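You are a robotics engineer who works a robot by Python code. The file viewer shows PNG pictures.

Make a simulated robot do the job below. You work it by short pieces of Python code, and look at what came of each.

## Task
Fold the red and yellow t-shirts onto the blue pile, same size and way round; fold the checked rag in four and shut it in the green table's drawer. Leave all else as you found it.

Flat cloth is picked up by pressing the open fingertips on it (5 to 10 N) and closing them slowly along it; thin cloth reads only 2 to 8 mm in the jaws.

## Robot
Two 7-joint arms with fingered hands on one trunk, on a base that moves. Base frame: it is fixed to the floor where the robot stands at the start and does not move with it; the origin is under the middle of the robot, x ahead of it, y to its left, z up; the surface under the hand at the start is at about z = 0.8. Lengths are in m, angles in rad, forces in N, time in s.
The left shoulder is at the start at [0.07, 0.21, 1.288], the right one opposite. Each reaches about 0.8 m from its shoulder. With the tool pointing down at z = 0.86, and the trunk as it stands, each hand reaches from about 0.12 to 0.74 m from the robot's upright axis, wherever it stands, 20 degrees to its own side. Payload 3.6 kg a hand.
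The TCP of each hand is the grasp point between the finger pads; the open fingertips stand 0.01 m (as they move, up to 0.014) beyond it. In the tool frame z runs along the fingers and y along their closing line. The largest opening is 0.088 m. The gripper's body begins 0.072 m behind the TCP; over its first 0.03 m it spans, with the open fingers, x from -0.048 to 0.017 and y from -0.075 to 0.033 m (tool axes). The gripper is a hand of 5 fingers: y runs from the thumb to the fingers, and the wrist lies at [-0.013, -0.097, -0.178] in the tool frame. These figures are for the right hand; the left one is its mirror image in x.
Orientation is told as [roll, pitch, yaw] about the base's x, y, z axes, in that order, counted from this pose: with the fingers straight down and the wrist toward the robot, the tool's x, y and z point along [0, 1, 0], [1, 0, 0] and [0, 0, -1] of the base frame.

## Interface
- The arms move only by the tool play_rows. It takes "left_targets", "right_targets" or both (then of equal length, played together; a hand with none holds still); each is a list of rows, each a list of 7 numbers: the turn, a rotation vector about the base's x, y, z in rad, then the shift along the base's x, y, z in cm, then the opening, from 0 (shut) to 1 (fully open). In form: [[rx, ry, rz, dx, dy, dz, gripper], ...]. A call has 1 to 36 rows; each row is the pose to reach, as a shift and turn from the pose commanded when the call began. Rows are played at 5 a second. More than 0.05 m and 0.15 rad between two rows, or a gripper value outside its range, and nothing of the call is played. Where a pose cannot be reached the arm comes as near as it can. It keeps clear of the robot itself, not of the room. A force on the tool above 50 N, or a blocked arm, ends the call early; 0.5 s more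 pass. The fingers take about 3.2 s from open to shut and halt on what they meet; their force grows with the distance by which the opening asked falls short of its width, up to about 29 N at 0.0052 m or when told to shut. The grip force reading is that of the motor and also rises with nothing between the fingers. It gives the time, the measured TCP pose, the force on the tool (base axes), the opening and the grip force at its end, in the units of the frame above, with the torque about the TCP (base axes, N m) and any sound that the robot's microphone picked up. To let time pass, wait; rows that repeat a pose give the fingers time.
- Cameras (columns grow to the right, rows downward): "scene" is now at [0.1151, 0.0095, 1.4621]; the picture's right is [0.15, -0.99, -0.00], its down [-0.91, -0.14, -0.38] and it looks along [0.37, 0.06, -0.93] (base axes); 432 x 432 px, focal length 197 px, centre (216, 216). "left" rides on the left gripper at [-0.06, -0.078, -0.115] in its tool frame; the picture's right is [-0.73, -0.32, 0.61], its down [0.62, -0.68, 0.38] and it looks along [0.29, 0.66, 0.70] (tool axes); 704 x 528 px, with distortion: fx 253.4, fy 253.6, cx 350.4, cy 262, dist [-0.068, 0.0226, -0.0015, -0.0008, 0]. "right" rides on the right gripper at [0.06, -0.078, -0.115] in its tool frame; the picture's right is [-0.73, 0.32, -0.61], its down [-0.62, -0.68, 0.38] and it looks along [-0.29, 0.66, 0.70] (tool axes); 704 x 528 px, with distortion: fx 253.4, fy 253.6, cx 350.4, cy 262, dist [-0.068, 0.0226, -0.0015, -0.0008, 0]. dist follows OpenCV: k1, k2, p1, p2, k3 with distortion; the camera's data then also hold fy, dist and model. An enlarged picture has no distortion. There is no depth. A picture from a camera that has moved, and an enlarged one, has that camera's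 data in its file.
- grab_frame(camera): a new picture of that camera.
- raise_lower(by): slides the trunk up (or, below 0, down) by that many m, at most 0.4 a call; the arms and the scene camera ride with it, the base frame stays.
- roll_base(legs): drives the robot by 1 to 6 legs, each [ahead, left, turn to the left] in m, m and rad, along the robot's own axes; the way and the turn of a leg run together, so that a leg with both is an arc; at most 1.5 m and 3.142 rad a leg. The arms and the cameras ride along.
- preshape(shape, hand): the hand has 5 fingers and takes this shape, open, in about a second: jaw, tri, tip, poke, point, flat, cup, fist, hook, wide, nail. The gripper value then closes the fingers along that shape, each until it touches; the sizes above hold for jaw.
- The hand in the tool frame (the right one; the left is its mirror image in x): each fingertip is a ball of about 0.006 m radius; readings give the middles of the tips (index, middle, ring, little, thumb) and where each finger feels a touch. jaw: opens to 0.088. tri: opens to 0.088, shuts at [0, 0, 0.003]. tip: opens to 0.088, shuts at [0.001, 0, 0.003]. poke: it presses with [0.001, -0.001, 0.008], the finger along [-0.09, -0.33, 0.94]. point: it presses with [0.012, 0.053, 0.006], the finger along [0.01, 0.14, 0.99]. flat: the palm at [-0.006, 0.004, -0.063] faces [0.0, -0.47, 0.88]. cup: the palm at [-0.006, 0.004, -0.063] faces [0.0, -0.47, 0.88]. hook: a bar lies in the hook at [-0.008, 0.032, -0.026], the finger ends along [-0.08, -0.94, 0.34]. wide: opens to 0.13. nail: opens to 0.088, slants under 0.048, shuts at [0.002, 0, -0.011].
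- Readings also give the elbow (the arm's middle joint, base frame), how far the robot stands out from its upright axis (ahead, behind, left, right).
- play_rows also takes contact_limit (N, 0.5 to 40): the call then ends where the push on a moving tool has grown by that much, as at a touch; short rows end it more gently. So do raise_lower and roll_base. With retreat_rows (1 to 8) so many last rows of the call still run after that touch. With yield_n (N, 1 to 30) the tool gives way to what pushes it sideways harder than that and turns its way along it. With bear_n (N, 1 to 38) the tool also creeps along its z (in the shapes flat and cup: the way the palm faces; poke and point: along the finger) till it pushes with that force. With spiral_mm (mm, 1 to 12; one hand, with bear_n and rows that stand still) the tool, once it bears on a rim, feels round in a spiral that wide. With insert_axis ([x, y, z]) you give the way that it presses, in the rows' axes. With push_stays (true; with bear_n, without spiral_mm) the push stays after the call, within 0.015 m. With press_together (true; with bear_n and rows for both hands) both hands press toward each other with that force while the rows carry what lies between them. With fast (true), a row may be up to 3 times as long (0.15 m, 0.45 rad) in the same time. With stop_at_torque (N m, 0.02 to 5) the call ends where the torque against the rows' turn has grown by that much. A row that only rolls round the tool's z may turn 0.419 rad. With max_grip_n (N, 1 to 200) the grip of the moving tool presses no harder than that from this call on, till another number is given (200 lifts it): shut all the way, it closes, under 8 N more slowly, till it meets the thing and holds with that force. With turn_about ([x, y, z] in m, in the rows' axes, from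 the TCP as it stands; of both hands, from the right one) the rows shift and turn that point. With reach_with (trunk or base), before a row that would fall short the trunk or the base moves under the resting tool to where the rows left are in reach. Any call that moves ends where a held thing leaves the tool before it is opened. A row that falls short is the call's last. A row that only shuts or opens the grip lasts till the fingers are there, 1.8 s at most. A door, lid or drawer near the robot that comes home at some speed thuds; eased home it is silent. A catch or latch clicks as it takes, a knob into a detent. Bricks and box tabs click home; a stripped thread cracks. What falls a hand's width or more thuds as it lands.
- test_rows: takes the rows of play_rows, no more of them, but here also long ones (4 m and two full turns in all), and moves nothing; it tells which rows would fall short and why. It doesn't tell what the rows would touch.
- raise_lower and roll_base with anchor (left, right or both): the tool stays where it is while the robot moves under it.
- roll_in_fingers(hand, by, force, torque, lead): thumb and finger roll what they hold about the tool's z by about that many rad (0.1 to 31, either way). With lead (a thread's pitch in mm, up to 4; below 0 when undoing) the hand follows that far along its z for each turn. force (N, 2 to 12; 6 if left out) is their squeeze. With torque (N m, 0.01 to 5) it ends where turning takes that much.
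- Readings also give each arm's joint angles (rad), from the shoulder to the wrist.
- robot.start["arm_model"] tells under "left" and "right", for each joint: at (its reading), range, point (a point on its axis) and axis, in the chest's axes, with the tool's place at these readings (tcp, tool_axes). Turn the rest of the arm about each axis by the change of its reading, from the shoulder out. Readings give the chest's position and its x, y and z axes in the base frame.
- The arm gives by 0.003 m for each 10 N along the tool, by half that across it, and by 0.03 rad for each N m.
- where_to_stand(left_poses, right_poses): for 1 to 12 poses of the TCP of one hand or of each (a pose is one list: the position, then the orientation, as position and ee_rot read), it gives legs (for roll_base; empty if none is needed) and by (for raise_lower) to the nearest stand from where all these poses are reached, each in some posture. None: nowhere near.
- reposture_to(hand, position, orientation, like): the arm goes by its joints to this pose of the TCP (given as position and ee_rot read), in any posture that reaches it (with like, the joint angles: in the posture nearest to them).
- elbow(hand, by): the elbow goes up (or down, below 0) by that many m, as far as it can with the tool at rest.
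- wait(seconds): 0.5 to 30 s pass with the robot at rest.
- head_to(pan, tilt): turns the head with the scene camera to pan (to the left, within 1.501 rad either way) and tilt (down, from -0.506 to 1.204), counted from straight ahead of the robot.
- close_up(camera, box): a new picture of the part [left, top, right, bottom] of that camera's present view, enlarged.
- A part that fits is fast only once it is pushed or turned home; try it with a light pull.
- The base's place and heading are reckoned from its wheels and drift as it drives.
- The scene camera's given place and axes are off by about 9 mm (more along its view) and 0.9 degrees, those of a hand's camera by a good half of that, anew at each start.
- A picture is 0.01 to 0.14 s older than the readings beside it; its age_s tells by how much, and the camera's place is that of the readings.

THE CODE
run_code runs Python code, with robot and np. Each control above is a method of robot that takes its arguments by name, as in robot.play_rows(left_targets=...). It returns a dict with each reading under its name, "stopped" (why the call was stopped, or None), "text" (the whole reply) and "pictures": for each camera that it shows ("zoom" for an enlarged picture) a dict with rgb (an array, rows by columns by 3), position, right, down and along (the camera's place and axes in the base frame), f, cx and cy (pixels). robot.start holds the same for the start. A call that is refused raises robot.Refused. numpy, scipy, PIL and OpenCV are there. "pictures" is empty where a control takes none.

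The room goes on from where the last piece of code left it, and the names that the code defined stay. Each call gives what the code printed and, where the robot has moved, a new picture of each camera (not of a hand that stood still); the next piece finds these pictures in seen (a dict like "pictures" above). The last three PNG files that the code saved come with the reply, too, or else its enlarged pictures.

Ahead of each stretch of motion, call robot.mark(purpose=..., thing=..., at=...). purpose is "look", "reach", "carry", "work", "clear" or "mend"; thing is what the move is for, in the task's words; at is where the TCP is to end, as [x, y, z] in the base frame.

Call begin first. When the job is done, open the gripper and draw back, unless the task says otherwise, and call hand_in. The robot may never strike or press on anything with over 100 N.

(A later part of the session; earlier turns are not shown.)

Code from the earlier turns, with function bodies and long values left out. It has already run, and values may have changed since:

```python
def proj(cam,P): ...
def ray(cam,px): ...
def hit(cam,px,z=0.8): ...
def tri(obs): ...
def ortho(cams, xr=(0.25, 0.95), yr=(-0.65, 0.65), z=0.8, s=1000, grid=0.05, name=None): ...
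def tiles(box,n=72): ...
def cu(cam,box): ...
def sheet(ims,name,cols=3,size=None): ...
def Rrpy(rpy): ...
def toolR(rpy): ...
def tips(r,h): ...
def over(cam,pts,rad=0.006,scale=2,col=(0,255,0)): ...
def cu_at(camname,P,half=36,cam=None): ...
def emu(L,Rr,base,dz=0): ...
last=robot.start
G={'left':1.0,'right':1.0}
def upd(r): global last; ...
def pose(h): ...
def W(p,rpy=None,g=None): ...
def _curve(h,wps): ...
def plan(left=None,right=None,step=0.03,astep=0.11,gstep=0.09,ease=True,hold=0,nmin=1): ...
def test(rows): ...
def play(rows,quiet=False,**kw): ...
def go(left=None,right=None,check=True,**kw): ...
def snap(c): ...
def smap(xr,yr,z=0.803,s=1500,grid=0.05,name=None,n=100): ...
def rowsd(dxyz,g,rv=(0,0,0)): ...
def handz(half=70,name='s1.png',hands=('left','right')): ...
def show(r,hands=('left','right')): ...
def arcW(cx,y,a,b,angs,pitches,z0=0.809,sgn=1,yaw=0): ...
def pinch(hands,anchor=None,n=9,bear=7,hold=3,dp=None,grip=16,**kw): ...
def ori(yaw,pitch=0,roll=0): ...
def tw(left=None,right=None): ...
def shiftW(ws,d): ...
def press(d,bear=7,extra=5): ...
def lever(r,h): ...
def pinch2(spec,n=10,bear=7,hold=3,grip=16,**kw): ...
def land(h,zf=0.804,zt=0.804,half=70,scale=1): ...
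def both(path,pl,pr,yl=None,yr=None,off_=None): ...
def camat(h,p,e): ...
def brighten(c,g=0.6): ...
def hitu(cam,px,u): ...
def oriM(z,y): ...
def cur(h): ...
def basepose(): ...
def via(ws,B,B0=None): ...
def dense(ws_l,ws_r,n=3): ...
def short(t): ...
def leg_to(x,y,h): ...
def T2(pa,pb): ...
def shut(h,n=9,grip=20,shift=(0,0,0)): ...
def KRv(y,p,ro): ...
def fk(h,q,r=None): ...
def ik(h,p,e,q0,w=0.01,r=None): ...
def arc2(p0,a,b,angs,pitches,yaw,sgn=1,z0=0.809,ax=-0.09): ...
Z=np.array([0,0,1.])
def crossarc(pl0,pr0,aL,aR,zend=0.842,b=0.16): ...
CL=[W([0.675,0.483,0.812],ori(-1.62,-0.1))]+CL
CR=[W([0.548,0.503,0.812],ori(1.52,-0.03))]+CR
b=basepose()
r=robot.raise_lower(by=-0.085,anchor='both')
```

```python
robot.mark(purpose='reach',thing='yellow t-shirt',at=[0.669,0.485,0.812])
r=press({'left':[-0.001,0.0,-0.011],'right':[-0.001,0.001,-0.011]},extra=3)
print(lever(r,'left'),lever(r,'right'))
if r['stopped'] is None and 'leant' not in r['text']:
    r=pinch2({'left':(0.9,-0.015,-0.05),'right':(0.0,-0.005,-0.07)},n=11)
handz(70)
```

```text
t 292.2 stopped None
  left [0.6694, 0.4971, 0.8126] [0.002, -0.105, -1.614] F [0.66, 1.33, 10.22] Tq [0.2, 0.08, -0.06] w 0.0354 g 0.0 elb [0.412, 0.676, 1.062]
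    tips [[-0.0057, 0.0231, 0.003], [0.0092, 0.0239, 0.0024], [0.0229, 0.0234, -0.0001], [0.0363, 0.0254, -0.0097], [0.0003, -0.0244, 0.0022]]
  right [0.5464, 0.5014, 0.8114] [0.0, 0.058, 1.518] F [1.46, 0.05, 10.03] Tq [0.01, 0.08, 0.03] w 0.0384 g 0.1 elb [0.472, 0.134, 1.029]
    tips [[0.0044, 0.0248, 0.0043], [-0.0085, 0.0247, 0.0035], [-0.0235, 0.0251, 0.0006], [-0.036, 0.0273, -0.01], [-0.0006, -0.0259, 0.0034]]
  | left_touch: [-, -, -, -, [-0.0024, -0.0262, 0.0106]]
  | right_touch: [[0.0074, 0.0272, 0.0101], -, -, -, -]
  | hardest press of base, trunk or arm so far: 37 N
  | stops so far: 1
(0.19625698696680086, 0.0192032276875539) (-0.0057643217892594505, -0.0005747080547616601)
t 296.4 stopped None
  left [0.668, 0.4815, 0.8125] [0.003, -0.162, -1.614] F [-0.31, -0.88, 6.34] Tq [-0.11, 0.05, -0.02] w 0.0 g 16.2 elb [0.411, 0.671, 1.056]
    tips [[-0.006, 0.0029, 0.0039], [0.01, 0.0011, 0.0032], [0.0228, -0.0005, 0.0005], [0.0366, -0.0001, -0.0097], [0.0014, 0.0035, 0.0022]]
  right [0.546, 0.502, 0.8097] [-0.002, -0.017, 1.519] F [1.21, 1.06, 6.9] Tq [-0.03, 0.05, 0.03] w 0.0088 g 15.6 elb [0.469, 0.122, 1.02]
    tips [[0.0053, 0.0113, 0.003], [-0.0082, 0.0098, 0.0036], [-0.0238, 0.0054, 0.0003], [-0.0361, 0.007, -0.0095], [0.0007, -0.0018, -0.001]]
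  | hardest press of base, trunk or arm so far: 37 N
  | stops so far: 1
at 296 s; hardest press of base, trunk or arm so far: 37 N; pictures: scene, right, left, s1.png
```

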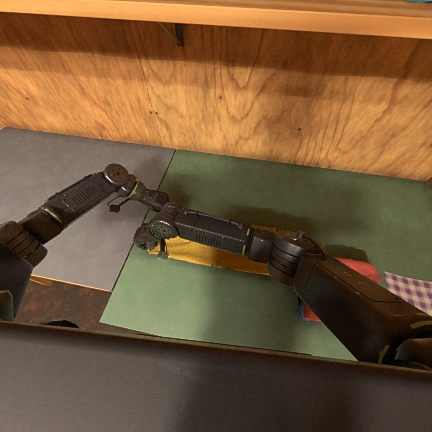

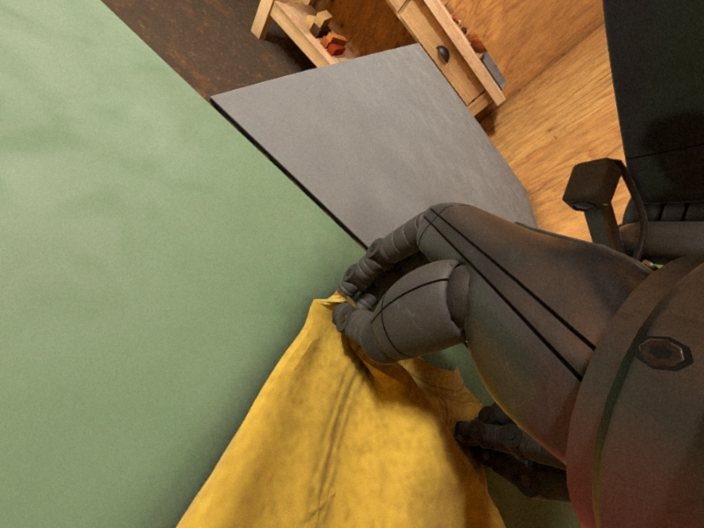

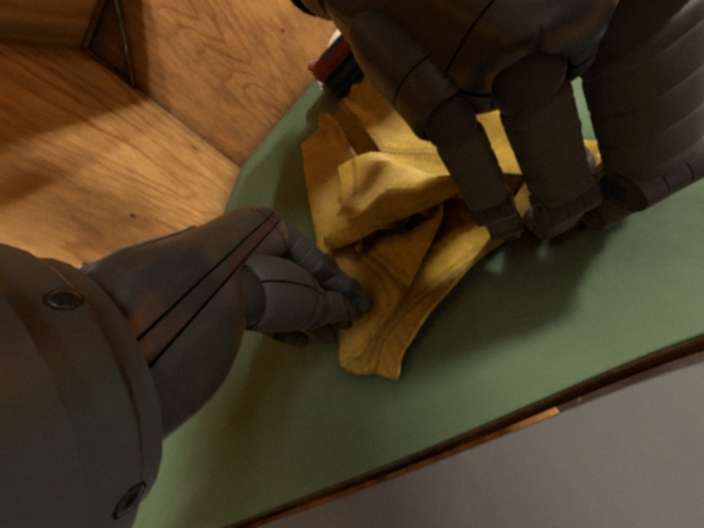

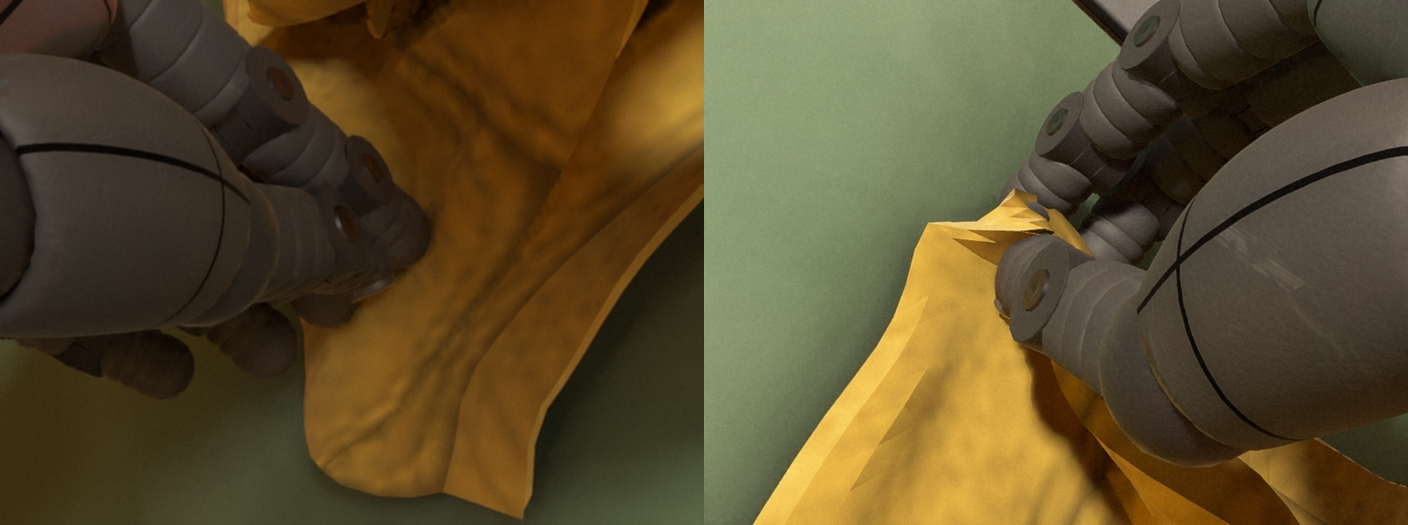

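```python
c=cu_at('left',pose('left')[0],70)
for nm,px,z in [('collar tip',(522,518),0.804),('seam',(444,492),0.804),('corner',(330,478),0.806),('side',(305,430),0.806),('side2',(300,320),0.808),('neck',(545,410),0.803),('neck2',(620,280),0.803)]:
    print(nm,np.round(hit(c,px,z),4))
print(c['rgb'].shape)
```

```text
collar tip [0.6621 0.5266 0.804 ]
seam [0.6714 0.5177 0.804 ]
corner [0.6877 0.5065 0.806 ]
side [0.6901 0.4969 0.806 ]
side2 [0.6841 0.48   0.808 ]
neck [0.6533 0.5161 0.803 ]
neck2 [0.6353 0.5073 0.803 ]
(525, 704, 3)
at 296 s; hardest press of base, trunk or arm so far: 37 N; pictures: 831_zoom.png
```

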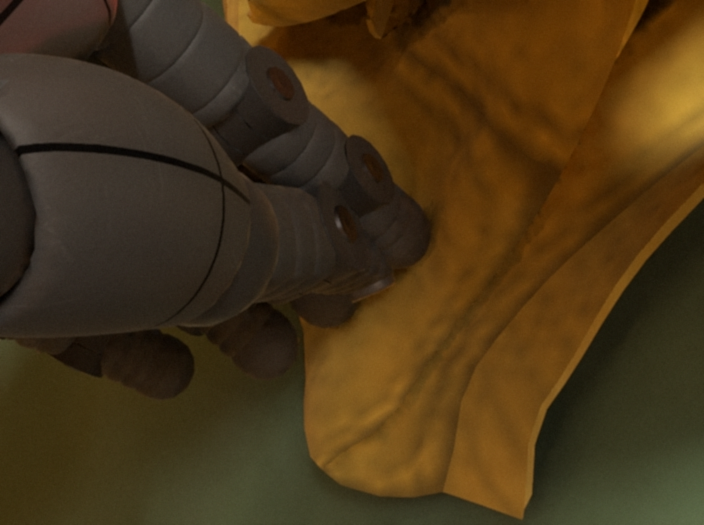

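```python
robot.mark(purpose='mend',thing='yellow t-shirt',at=[0.673,0.49,0.812])
r=go(left=[W([0.668,0.482,0.828],ori(-1.62,-0.16),0.04),W([0.671,0.497,0.834],ori(-1.62,-0.145),0.28),W([0.673,0.505,0.828],ori(-1.62,-0.135),0.36)],step=0.015,gstep=0.07,hold=1)
sheet([land('left',0.808,0.801,half=80)],'s1.png',cols=1)
print(tips(last,'left').round(4))
```

```text
t 298.5 stopped None
  left [0.6735, 0.5056, 0.8256] [-0.003, -0.136, -1.621] F [0.6, 0.1, 0.2] Tq [-0.01, 0.07, -0.03] w 0.0303 g 0.1 elb [0.413, 0.677, 1.065]
    tips [[-0.0049, 0.0221, 0.0034], [0.0094, 0.0213, 0.003], [0.0227, 0.0222, 0.0013], [0.0367, 0.0244, -0.0097], [-0.0002, -0.0225, 0.003]]
  | hardest press of base, trunk or arm so far: 37 N
  | stops so far: 1
[[0.6675 0.4835 0.8252]
 [0.6818 0.4836 0.8255]
 [0.6951 0.4823 0.8273]
 [0.709  0.4809 0.8384]
 [0.6744 0.5275 0.8196]]
at 298 s; hardest press of base, trunk or arm so far: 37 N; pictures: scene, left, s1.png
```

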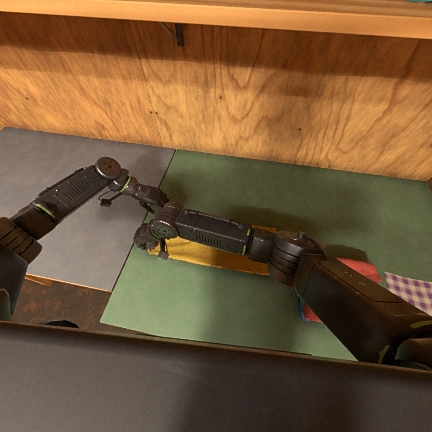

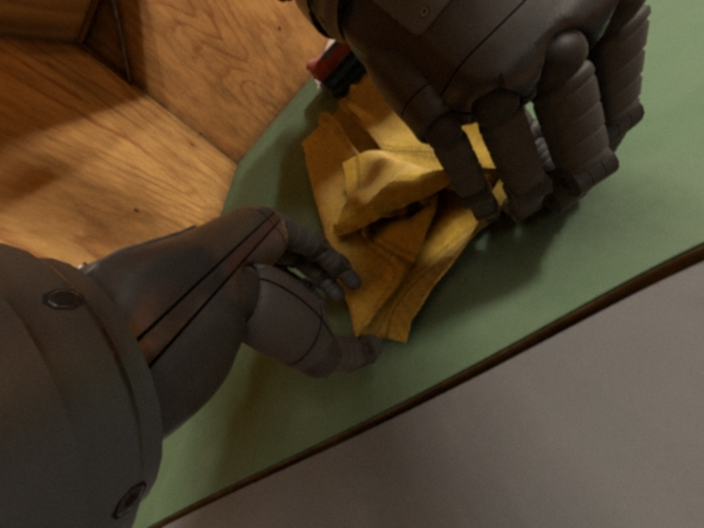

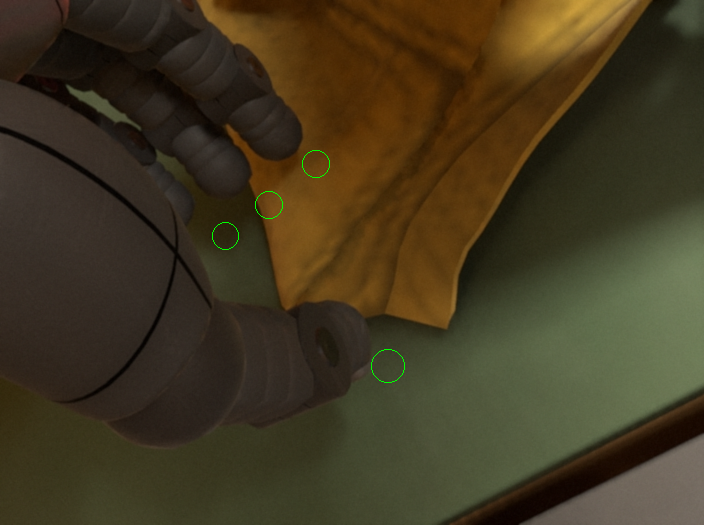

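```python
def pinch3(spec,n=11,bear=7,hold=3,grip=16,pmax=0.33,**kw):
    """spec[h]=(anchor, dh): dh = wanted finger-minus-thumb height; pitch follows the span"""
    rows={}
    for h,(a,dh) in spec.items():
        Rm=toolR(pose(h)[1]); y=Rm[:,1].copy(); p0=-np.arcsin(y[2]); y[2]=0; y/=np.linalg.norm(y); g0=G[h]; rr=[]
        for k in range(1,n+1):
            g=g0*(1-k/n); s=a*min(g0-g,g0-0.06)*0.088/2
            span=0.013+0.087*g
            p=np.clip(-np.arcsin(np.clip(dh/span,-1,1)),-pmax,pmax)
            rr.append(rowsd(y*s,g,Rm[:,0]*(p-p0)))
        rows[h+'_targets']=rr+[rr[-1]]*hold
    return rows,dict(bear_n=bear,max_grip_n=grip,**kw)
rows,kw=pinch3({'left':(1.0,0.0062)})
print(np.round(rows['left_targets'],3))
r=press({'left':[-0.002,-0.001,-0.011]},extra=3)
print(lever(r,'left'),tips(last,'left').round(4))
```

```text
[[-1.400e-02  1.000e-03  0.000e+00 -7.000e-03 -1.440e-01  0.000e+00
   3.270e-01]
 [-2.500e-02  1.000e-03  0.000e+00 -1.400e-02 -2.880e-01  0.000e+00
   2.950e-01]
 [-3.800e-02  2.000e-03  0.000e+00 -2.200e-02 -4.310e-01  0.000e+00
   2.620e-01]
 [-5.300e-02  3.000e-03  0.000e+00 -2.900e-02 -5.750e-01  0.000e+00
   2.290e-01]
 [-7.100e-02  4.000e-03  0.000e+00 -3.600e-02 -7.190e-01  0.000e+00
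   1.960e-01]
 [-9.400e-02  5.000e-03  0.000e+00 -4.300e-02 -8.630e-01  0.000e+00
   1.640e-01]
 [-1.210e-01  6.000e-03  0.000e+00 -5.100e-02 -1.007e+00  0.000e+00
   1.310e-01]
 [-1.560e-01  8.000e-03  0.000e+00 -5.800e-02 -1.151e+00  0.000e+00
   9.800e-02]
 [-1.940e-01  1.000e-02  1.000e-03 -6.500e-02 -1.294e+00  0.000e+00
   6.500e-02]
 [-1.940e-01  1.000e-02  1.000e-03 -6.600e-02 -1.318e+00  0.000e+00
   3.300e-02]
 [-1.940e-01  1.000e-02  1.000e-03 -6.600e-02 -1.318e+00  0.000e+00
   0.000e+00]
 [-1.940e-01  1.000e-02  1.000e-03 -6.600e-02 -1.318e+00  0.000e+00
   0.000e+00]
 [-1.940e-01  1.000e-02  1.000e-03 -6.600e-02 -1.318e+00  0.000e+00
   0.000e+00]
 [-1.940e-01  1.000e-02  1.000e-03 -6.600e-02 -1.318e+00  0.000e+00
   0.000e+00]]
t 300.0 stopped None
  left [0.6722, 0.5042, 0.8132] [0.0, -0.129, -1.621] F [1.27, 1.57, 11.07] Tq [0.25, 0.14, -0.08] w 0.0309 g 0.2 elb [0.413, 0.673, 1.06]
    tips [[-0.0049, 0.0221, 0.0034], [0.0094, 0.0213, 0.003], [0.0227, 0.0222, 0.0013], [0.0367, 0.0244, -0.0097], [-0.0002, -0.0225, 0.003]]
  | left_touch: [-, -, -, -, [-0.0037, -0.0247, 0.0105]]
  | right_touch: [[0.0091, 0.0107, 0.0101], -, -, -, -]
  | hardest press of base, trunk or arm so far: 37 N
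  | stops so far: 1
(0.2426594528995968, 0.021920456449828075) [[0.6662 0.4821 0.8127]
 [0.6805 0.4822 0.813 ]
 [0.6938 0.4809 0.8148]
 [0.7077 0.4794 0.826 ]
 [0.6731 0.5261 0.8073]]
at 300 s; hardest press of base, trunk or arm so far: 37 N; pictures: scene, left
```

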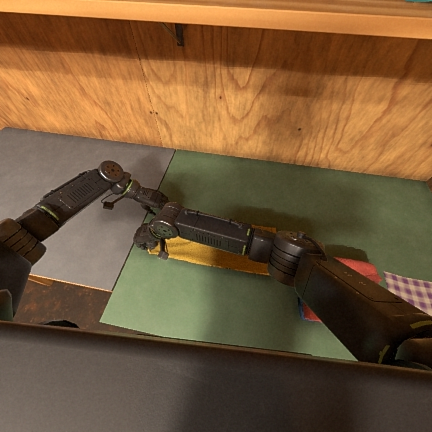

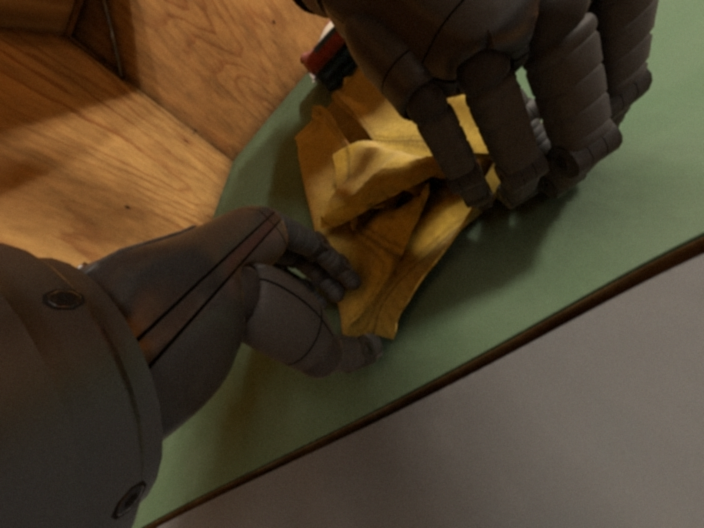

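```python
rows,kw=pinch3({'left':(1.0,0.0056)},pmax=0.30)
r=play(rows,**kw)
handz(70)
```

```text
t 303.2 stopped None
  left [0.6708, 0.4906, 0.8096] [-0.003, -0.305, -1.621] F [1.41, 0.99, 6.59] Tq [-0.02, 0.12, -0.11] w 0.0075 g 16.3 elb [0.414, 0.659, 1.045]
    tips [[-0.0046, 0.011, 0.0041], [0.0092, 0.0085, 0.0023], [0.0228, 0.0052, 0.001], [0.0371, 0.0059, -0.0108], [-0.0025, -0.0011, -0.0012]]
  | right_touch: [[0.0093, 0.0112, 0.0099], -, -, -, -]
  | hardest press of base, trunk or arm so far: 37 N
  | stops so far: 1
at 304 s; hardest press of base, trunk or arm so far: 37 N; pictures: scene, left, s1.png
```

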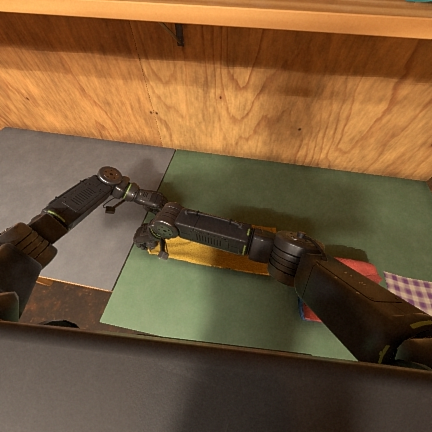

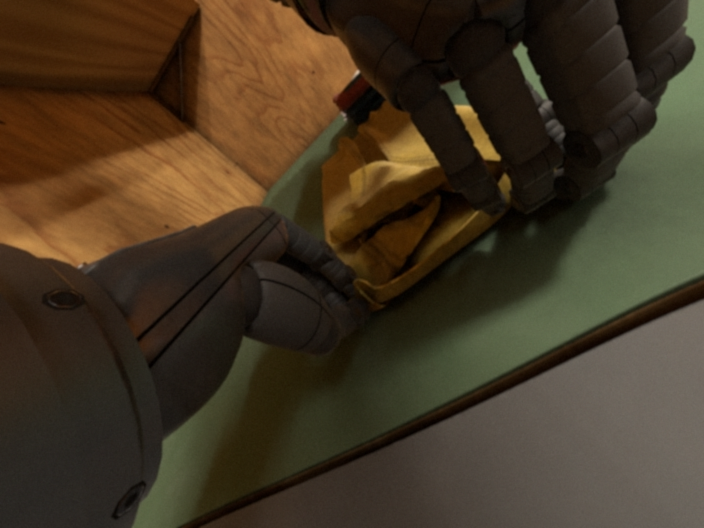

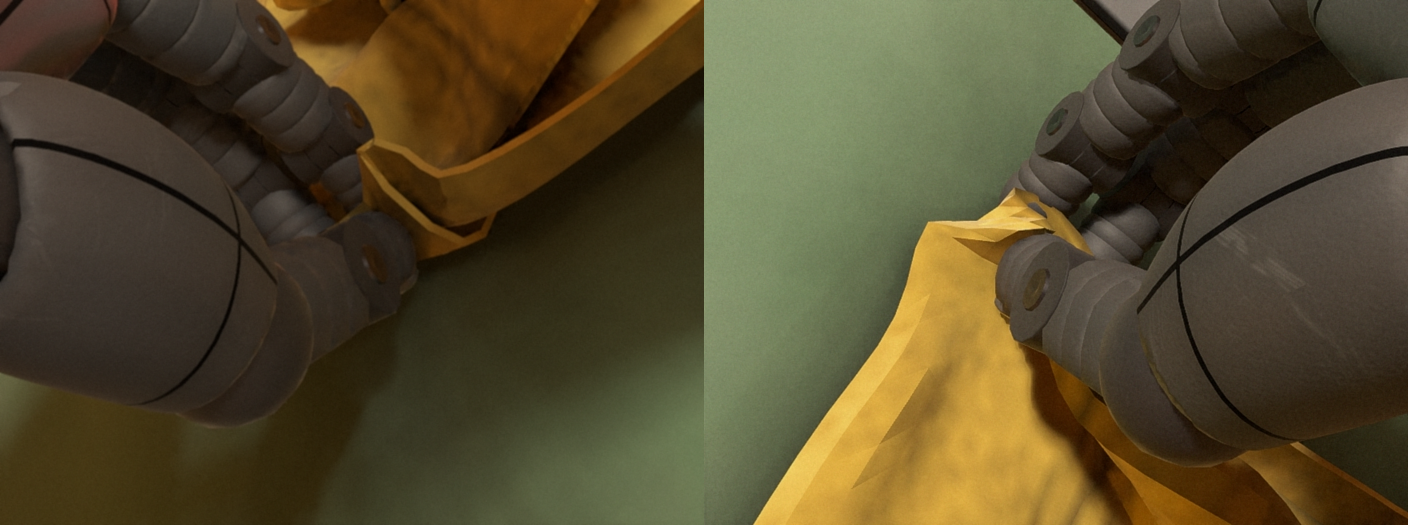

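```python
c1=cu_at('left',[0.60,0.12,0.806],45); c2=cu_at('scene',[0.53,0.13,0.806],35)
pts=[[0.668,0.079,0.806],[0.502,0.087,0.806],[0.585,0.083,0.806]]
sheet([over(c1,np.array(pts),rad=0.004),over(c2,np.array(pts),rad=0.004)],'s1.png',cols=2)
```

```text
at 304 s; hardest press of base, trunk or arm so far: 37 N; pictures: none, as the robot has not moved
```

View s1.png

```text
The path s1.png is not an absolute path, it should start with `/`. Maybe you meant /s1.png?
```

```python
import os
print(os.getcwd())
sheet([over(c1,np.array(pts),rad=0.004),over(c2,np.array(pts),rad=0.004)],'s2.png',cols=2)
print(type(c1),c1['rgb'].shape)
```

```text
/workdir/runs/start0
<class 'dict'> (525, 704, 3)
at 304 s; hardest press of base, trunk or arm so far: 37 N; pictures: none, as the robot has not moved
```

View /workdir/runs/start0/s2.png

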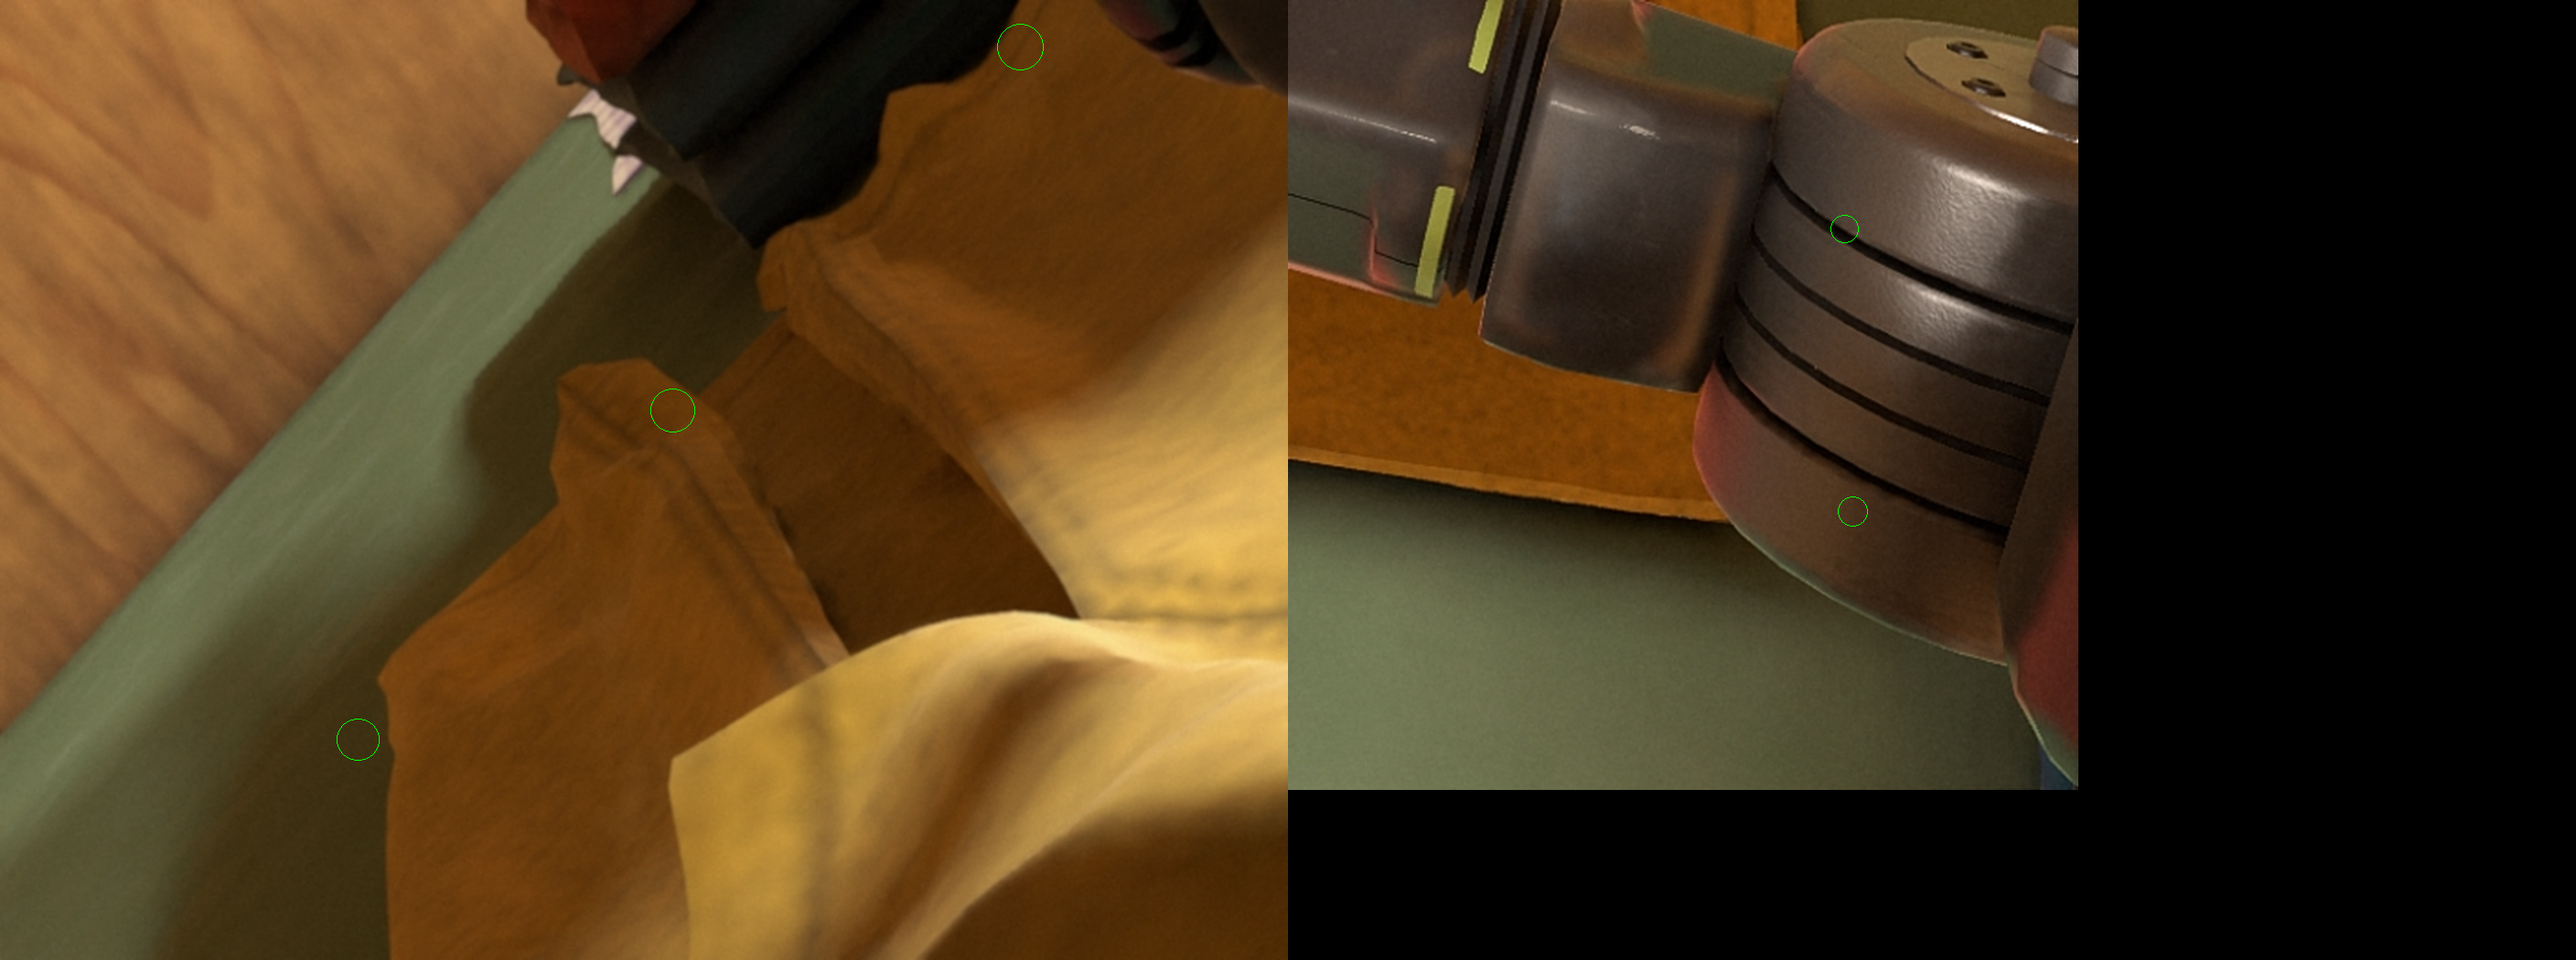

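```python
def crossarc2(pl0,pr0,aL,aR,pL,pR,angs,zend=0.842,b=0.155,ax=0.065):
    e=np.array([-np.sin(ax),-np.cos(ax),0]); out=[]
    for p0,a,pp,yaw in((pl0,aL,pL,-1.62),(pr0,aR,pR,1.52)):
        ws=[]
        for t,p in zip(angs,pp):
            q=np.array([p0[0],p0[1],0.812])+e*a*(1-np.cos(np.radians(t))); q[2]+=b*np.sin(np.radians(t))+(zend-0.812-b*np.sin(np.radians(172)))*t/172
            ws.append(W(q,ori(yaw,p)))
        out.append(ws)
    return out
angs=[15,35,60,90,120,145,162,172]
CL,CR=crossarc2(pose('left')[0],pose('right')[0],0.187,0.192,[-0.28,-0.21,-0.1,0.03,0.14,0.22,0.26,0.27],[-0.03,-0.07,-0.14,-0.24,-0.33,-0.4,-0.44,-0.45],angs)
for a,b_ in zip(CL,CR): print(a[0].round(3),b_[0].round(3))
print(tw(CL,CR))
robot.mark(purpose='work',thing='yellow t-shirt',at=CL[-1][0].round(3).tolist())
r=go(left=CL[:4],right=CR[:4],step=0.025)
handz(130)
```

```text
[0.67  0.484 0.853] [0.545 0.495 0.853]
[0.669 0.457 0.903] [0.544 0.467 0.903]
[0.665 0.397 0.949] [0.54  0.406 0.949]
[0.659 0.304 0.971] [0.533 0.31  0.971]
[0.653 0.211 0.952] [0.527 0.214 0.952]
[0.649 0.151 0.908] [0.523 0.153 0.908]
[0.647 0.127 0.868] [0.522 0.128 0.868]
[0.647 0.119 0.842] [0.521 0.12  0.842]
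every row is in reach
t 306.9 stopped None
  left [0.6584, 0.303, 0.9693] [0.003, 0.031, -1.621] F [1.0, 0.5, -0.4] Tq [-0.08, 0.14, -0.05] w 0.0061 g 16.3 elb [0.496, 0.625, 1.12]
    tips [[-0.0067, 0.0113, 0.0043], [0.0097, 0.0073, 0.0028], [0.0237, 0.0037, 0.0009], [0.0361, 0.0042, -0.0103], [-0.0025, -0.0011, -0.0012]]
  right [0.5339, 0.309, 0.9684] [0.002, -0.237, 1.518] F [-0.2, -0.1, -0.3] Tq [0.03, 0.01, -0.04] w 0.0037 g 16.0 elb [0.472, -0.111, 1.081]
    tips [[0.0047, 0.0096, 0.0041], [-0.01, 0.0074, 0.0029], [-0.0232, 0.0026, 0.0003], [-0.0358, 0.0034, -0.0104], [0.0012, -0.0019, 0.0]]
  | hardest press of base, trunk or arm so far: 37 N
  | stops so far: 1
at 308 s; hardest press of base, trunk or arm so far: 37 N; pictures: scene, right, left, s1.png
```

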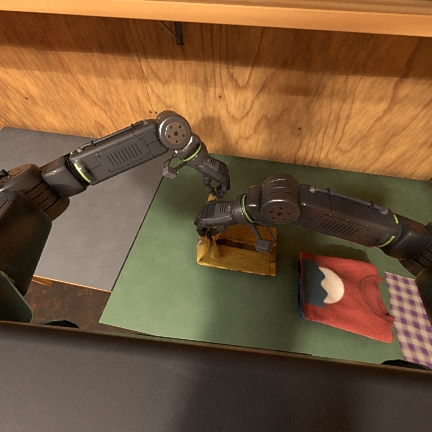

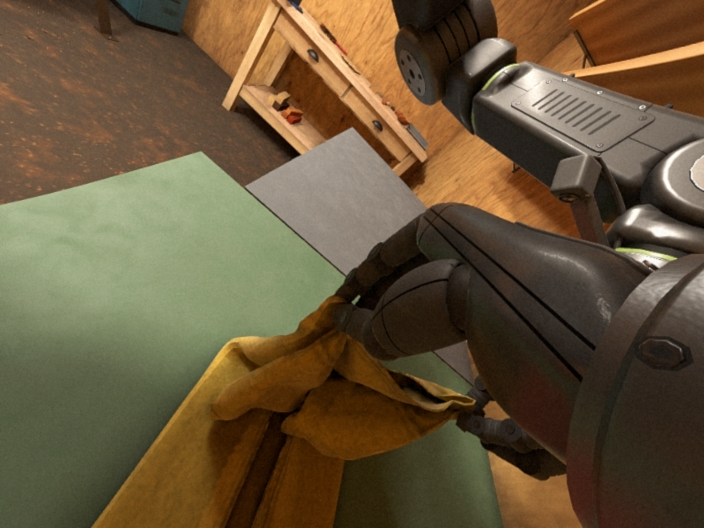

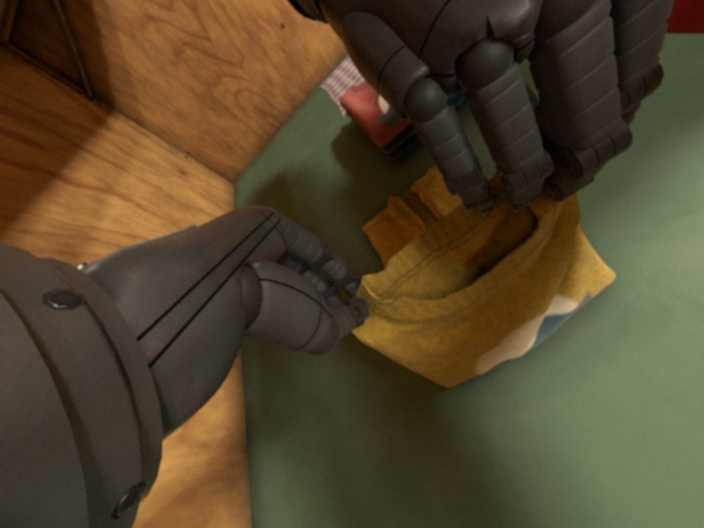

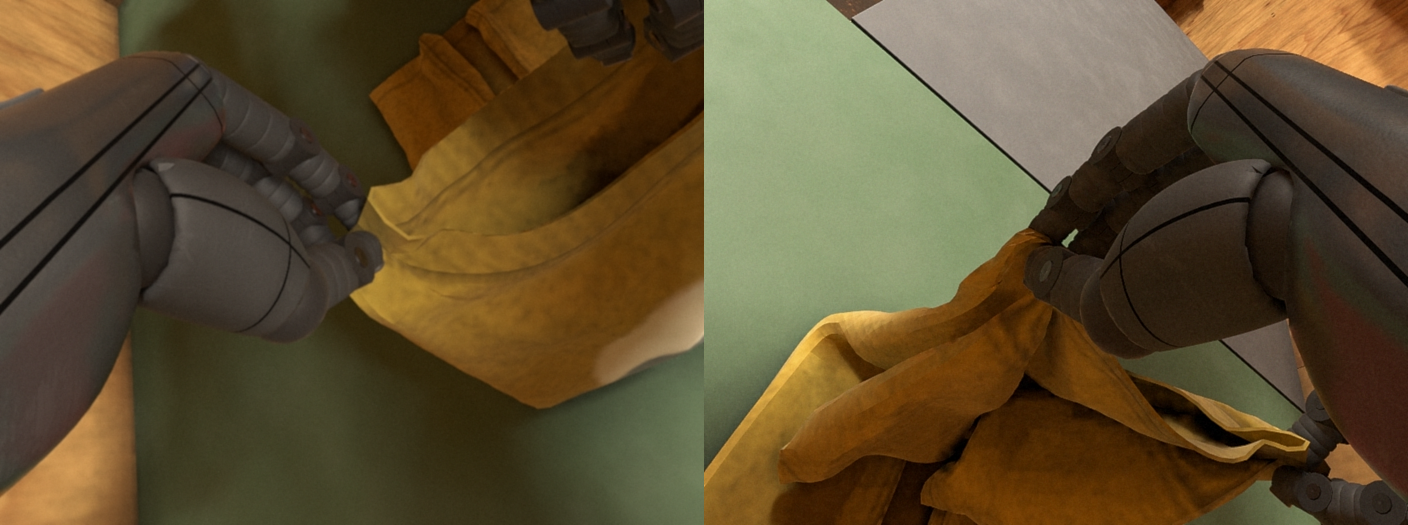

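```python
smap((0.42,0.78),(-0.02,0.42),z=0.806,name='m.png',s=2200)
c1=cu('right',[150,290,450,515]); c2=cu_at('scene',[0.56,0.24,0.86],45)
sheet([c1,c2],'s1.png',cols=2)
```

```text
at 308 s; hardest press of base, trunk or arm so far: 37 N; pictures: m.png, s1.png
```

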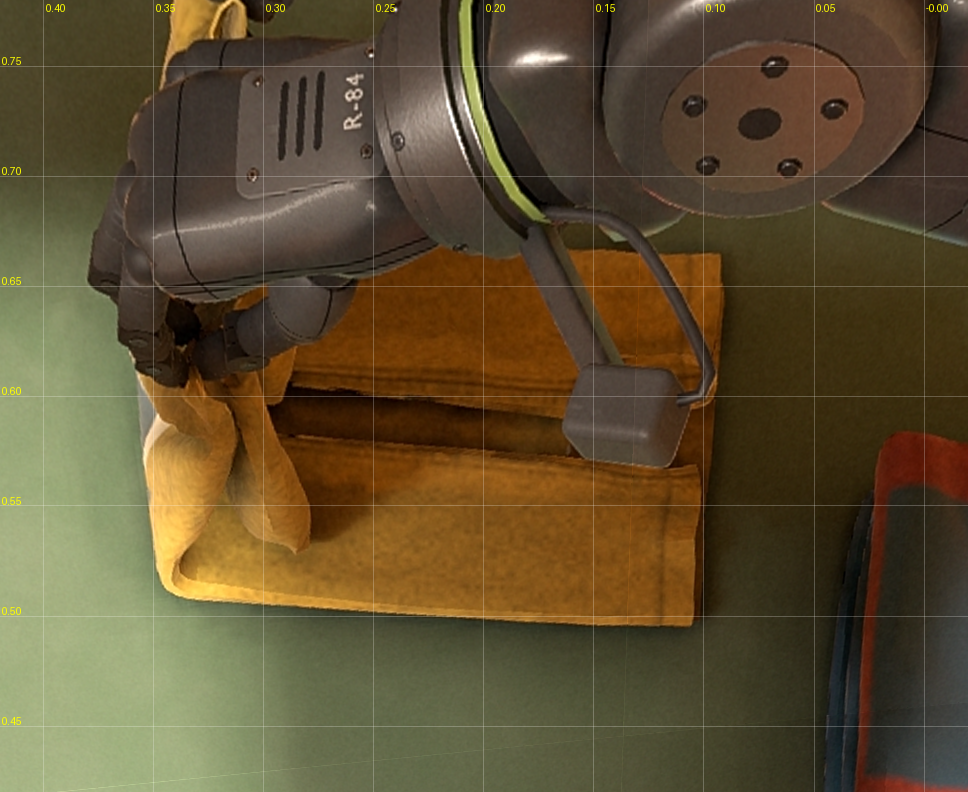

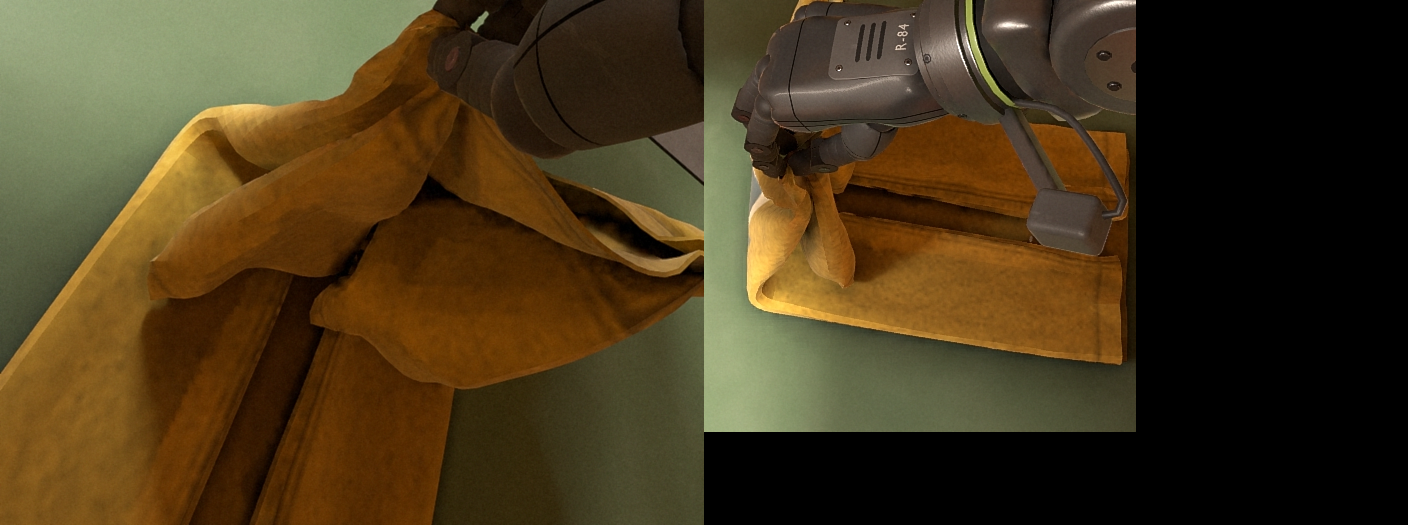

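```python
print(c1['rgb'].shape,c2['rgb'].shape)
print(tri([(c1,(150,298)),(c2,(847-704,287))]),tri([(c1,(152,262)),(c2,(847-704,287))]))
print(tri([(c1,(312,322)),(c2,(850-704,180))]))
print(tri([(c1,(205,110)),(c2,(752-704,305))]))
c3=cu('left',[330,140,630,400]); 
sheet([c3],'s1.png',cols=1)
print(pose('left'),pose('right'))
```

```text
(525, 704, 3) (432, 432, 3)
(array([0.53781484, 0.28257829, 0.77635369]), [0.002402966282864921, 0.002402966282864896]) (array([0.52225221, 0.28146682, 0.81936069]), [0.0023419383580053936, 0.002341938358005472])
(array([0.60193708, 0.28813355, 0.80493408]), [0.005537312086052454, 0.005537312086052543])
(array([0.51007027, 0.34326187, 0.80968845]), [0.0002733753819701846, 0.00027337538197012807])
(array([0.6584, 0.303 , 0.9693]), array([ 0.003,  0.031, -1.621])) (array([0.5339, 0.309 , 0.9684]), array([ 0.002, -0.237,  1.518]))
at 308 s; hardest press of base, trunk or arm so far: 37 N; pictures: s1.png
```

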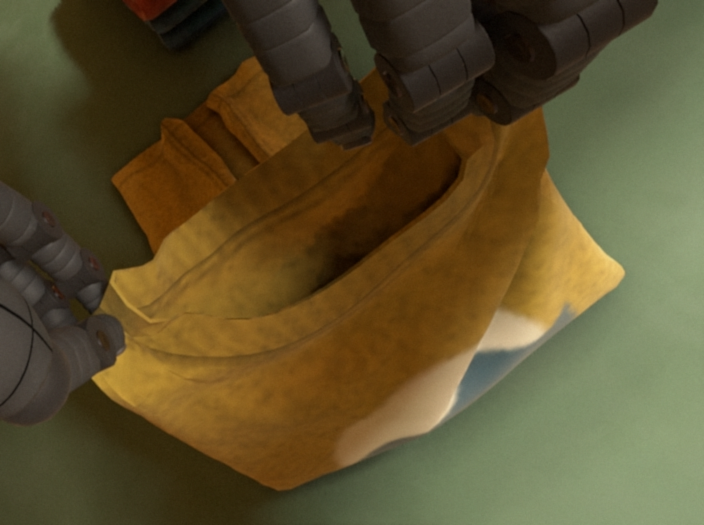

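```python
CL2=[W([0.672,0.265,0.970],ori(-1.62,0.07)),W([0.665,0.211,0.952],ori(-1.62,0.14)),W([0.652,0.153,0.910],ori(-1.62,0.22)),W([0.646,0.129,0.870],ori(-1.62,0.26)),W([0.645,0.121,0.843],ori(-1.62,0.27))]
CR2=[W([0.547,0.27,0.970],ori(1.52,-0.27)),W([0.539,0.216,0.952],ori(1.52,-0.33)),W([0.524,0.158,0.910],ori(1.52,-0.4)),W([0.518,0.134,0.870],ori(1.52,-0.44)),W([0.516,0.126,0.843],ori(1.52,-0.45))]
print(tw(CL2,CR2))
r=go(left=CL2,right=CR2,step=0.022)
smap((0.42,0.78),(-0.02,0.42),z=0.815,name='m.png',s=2200)
handz(130)
```

```text
every row is in reach
t 311.9 stopped None
  left [0.6451, 0.1212, 0.8426] [0.0, 0.269, -1.616] F [0.6, -0.2, 0.0] Tq [0.05, 0.08, -0.03] w 0.0058 g 16.0 elb [0.527, 0.425, 1.094]
    tips [[-0.0067, 0.0113, 0.0043], [0.0097, 0.0073, 0.0028], [0.0237, 0.0037, 0.0009], [0.0361, 0.0042, -0.0103], [-0.0025, -0.0011, -0.0012]]
  right [0.5157, 0.1267, 0.8431] [0.0, -0.447, 1.522] F [-0.6, -0.2, 0.0] Tq [0.06, -0.04, -0.14] w 0.0037 g 15.8 elb [0.325, -0.218, 1.088]
    tips [[0.0047, 0.0096, 0.0041], [-0.01, 0.0074, 0.0029], [-0.0232, 0.0026, 0.0003], [-0.0358, 0.0034, -0.0104], [0.0012, -0.0019, 0.0]]
  | hardest press of base, trunk or arm so far: 37 N
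  | stops so far: 1
at 312 s; hardest press of base, trunk or arm so far: 37 N; pictures: scene, right, left, m.png, s1.png
```

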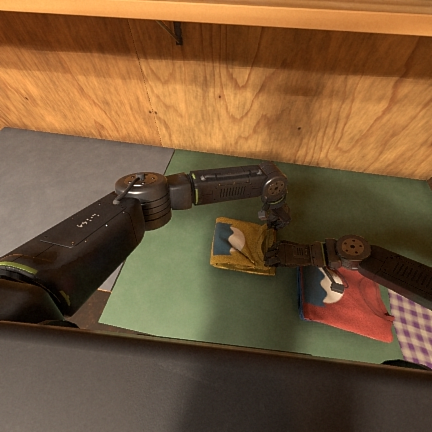

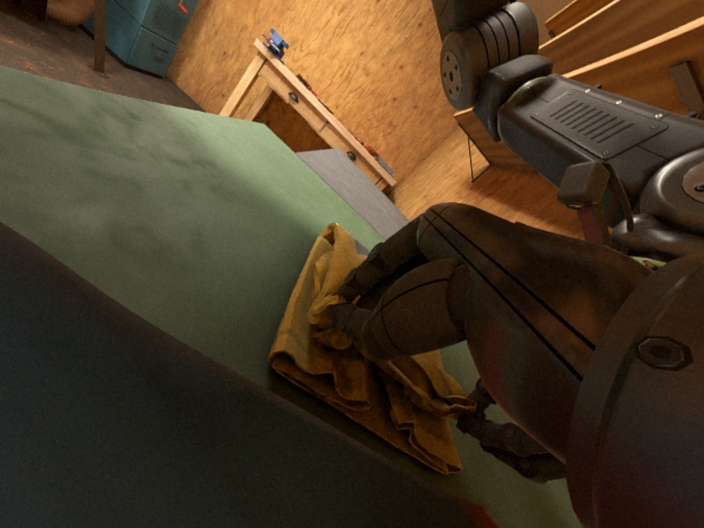

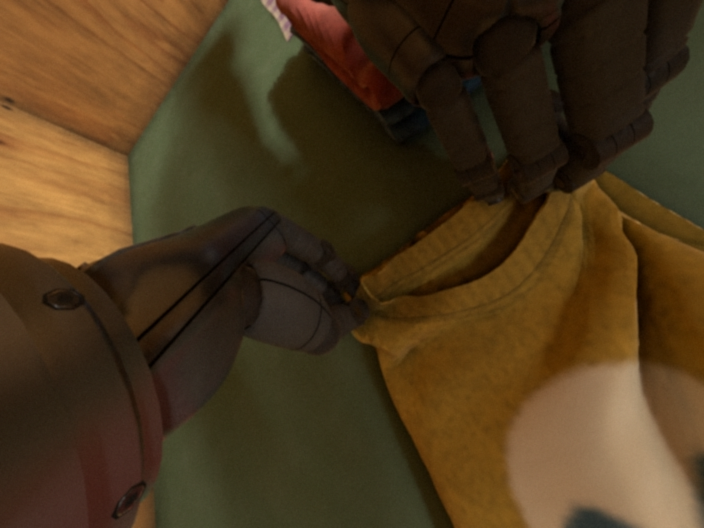

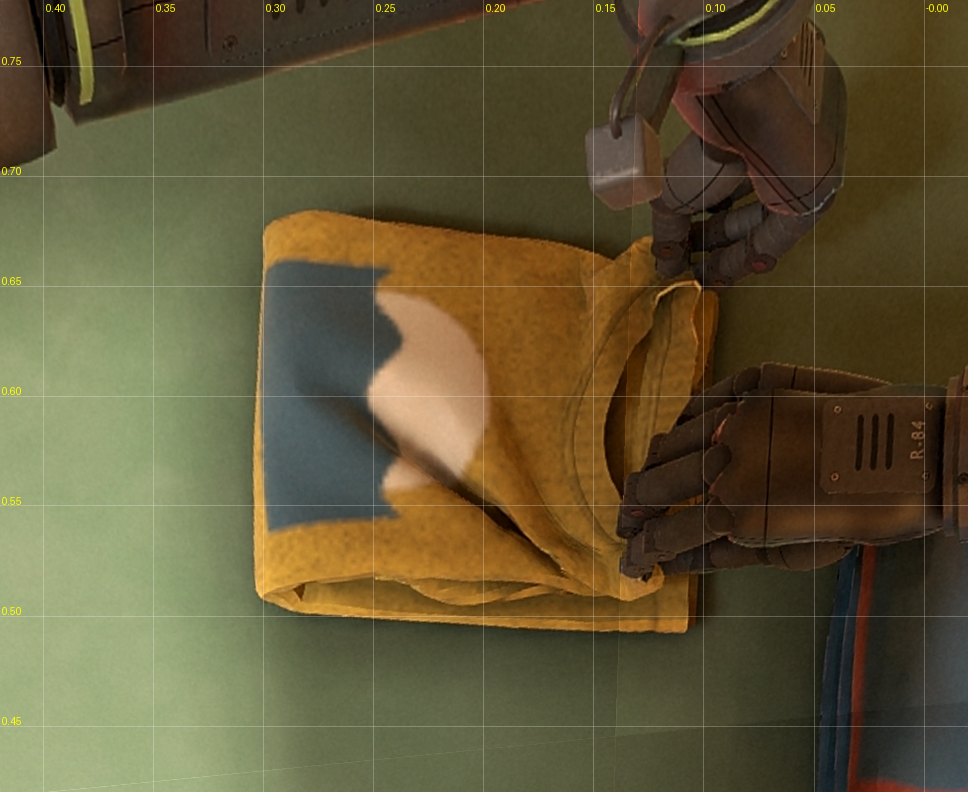

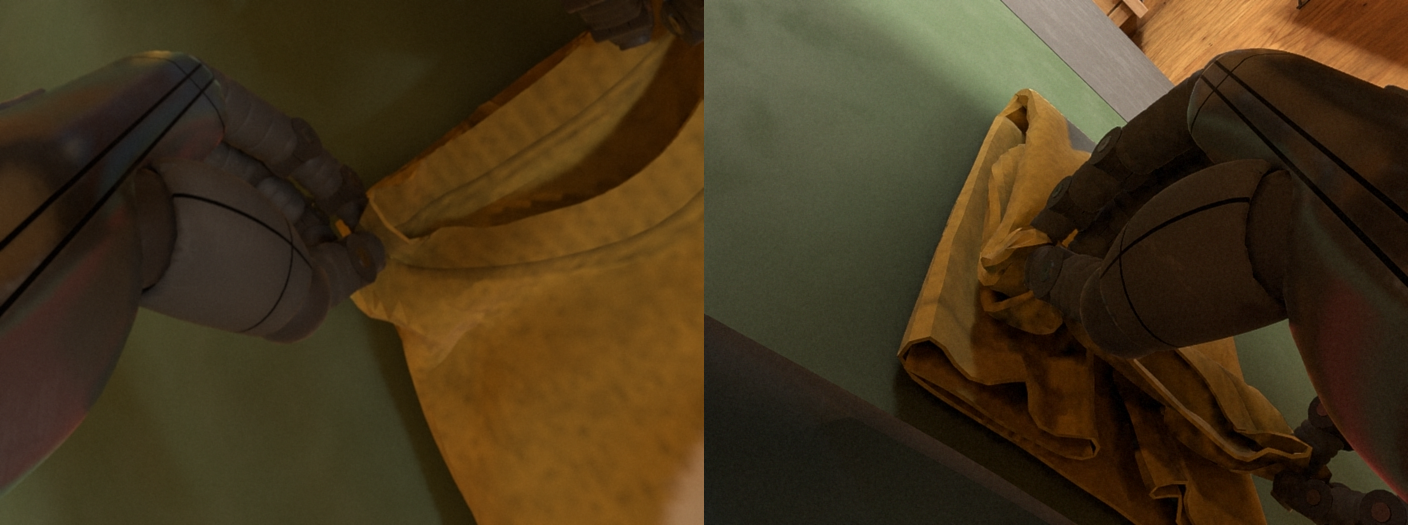

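```python
pl=pose('left')[0]; pr=pose('right')[0]
e=np.array([-np.sin(0.065),-np.cos(0.065),0])
L1=[W(pl+0.004*e-0.005*Z,ori(-1.62,0.27),0.12),W(pl+0.016*e-0.005*Z,ori(-1.62,0.22),0.27),W(pl+0.036*e+0.004*Z,ori(-1.62,0.12),0.38),W(pl+0.04*e+0.035*Z,ori(-1.62,0.03),0.42)]
R1=[W(pr+0.004*e-0.004*Z+[-0.001,0,0],ori(1.52,-0.42),0.12),W(pr+0.016*e-0.004*Z+[-0.002,0,0],ori(1.52,-0.33),0.27),W(pr+0.034*e+0.006*Z+[-0.002,0,0],ori(1.52,-0.2),0.36),W(pr+0.036*e+0.037*Z,ori(1.52,-0.08),0.42)]
robot.mark(purpose='clear',thing='yellow t-shirt',at=L1[-1][0].round(3).tolist())
print(tw(L1,R1))
r=go(left=L1,right=R1,step=0.014,gstep=0.05)
smap((0.42,0.78),(-0.02,0.42),z=0.82,name='m.png',s=2200)
```

```text
every row is in reach
t 315.1 stopped None
  left [0.6429, 0.0821, 0.8778] [0.0, 0.037, -1.627] F [0.4, -0.1, 0.6] Tq [0.03, 0.04, -0.04] w 0.0354 g 0.0 elb [0.528, 0.433, 1.095]
    tips [[-0.005, 0.0239, 0.0035], [0.0089, 0.0234, 0.0032], [0.023, 0.0236, 0.0007], [0.0354, 0.0258, -0.01], [0.0002, -0.0251, 0.0034]]
  right [0.5138, 0.0907, 0.8801] [-0.004, -0.08, 1.517] F [0.2, 0.3, -0.8] Tq [0.02, 0.01, -0.04] w 0.0364 g 0.1 elb [0.336, -0.233, 1.135]
    tips [[0.005, 0.0237, 0.0024], [-0.0094, 0.025, 0.0029], [-0.0232, 0.0246, 0.0003], [-0.0357, 0.0264, -0.0105], [-0.0015, -0.025, 0.0027]]
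  | hardest press of base, trunk or arm so far: 37 N
  | stops so far: 1
at 315 s; hardest press of base, trunk or arm so far: 37 N; pictures: scene, right, left, m.png
```

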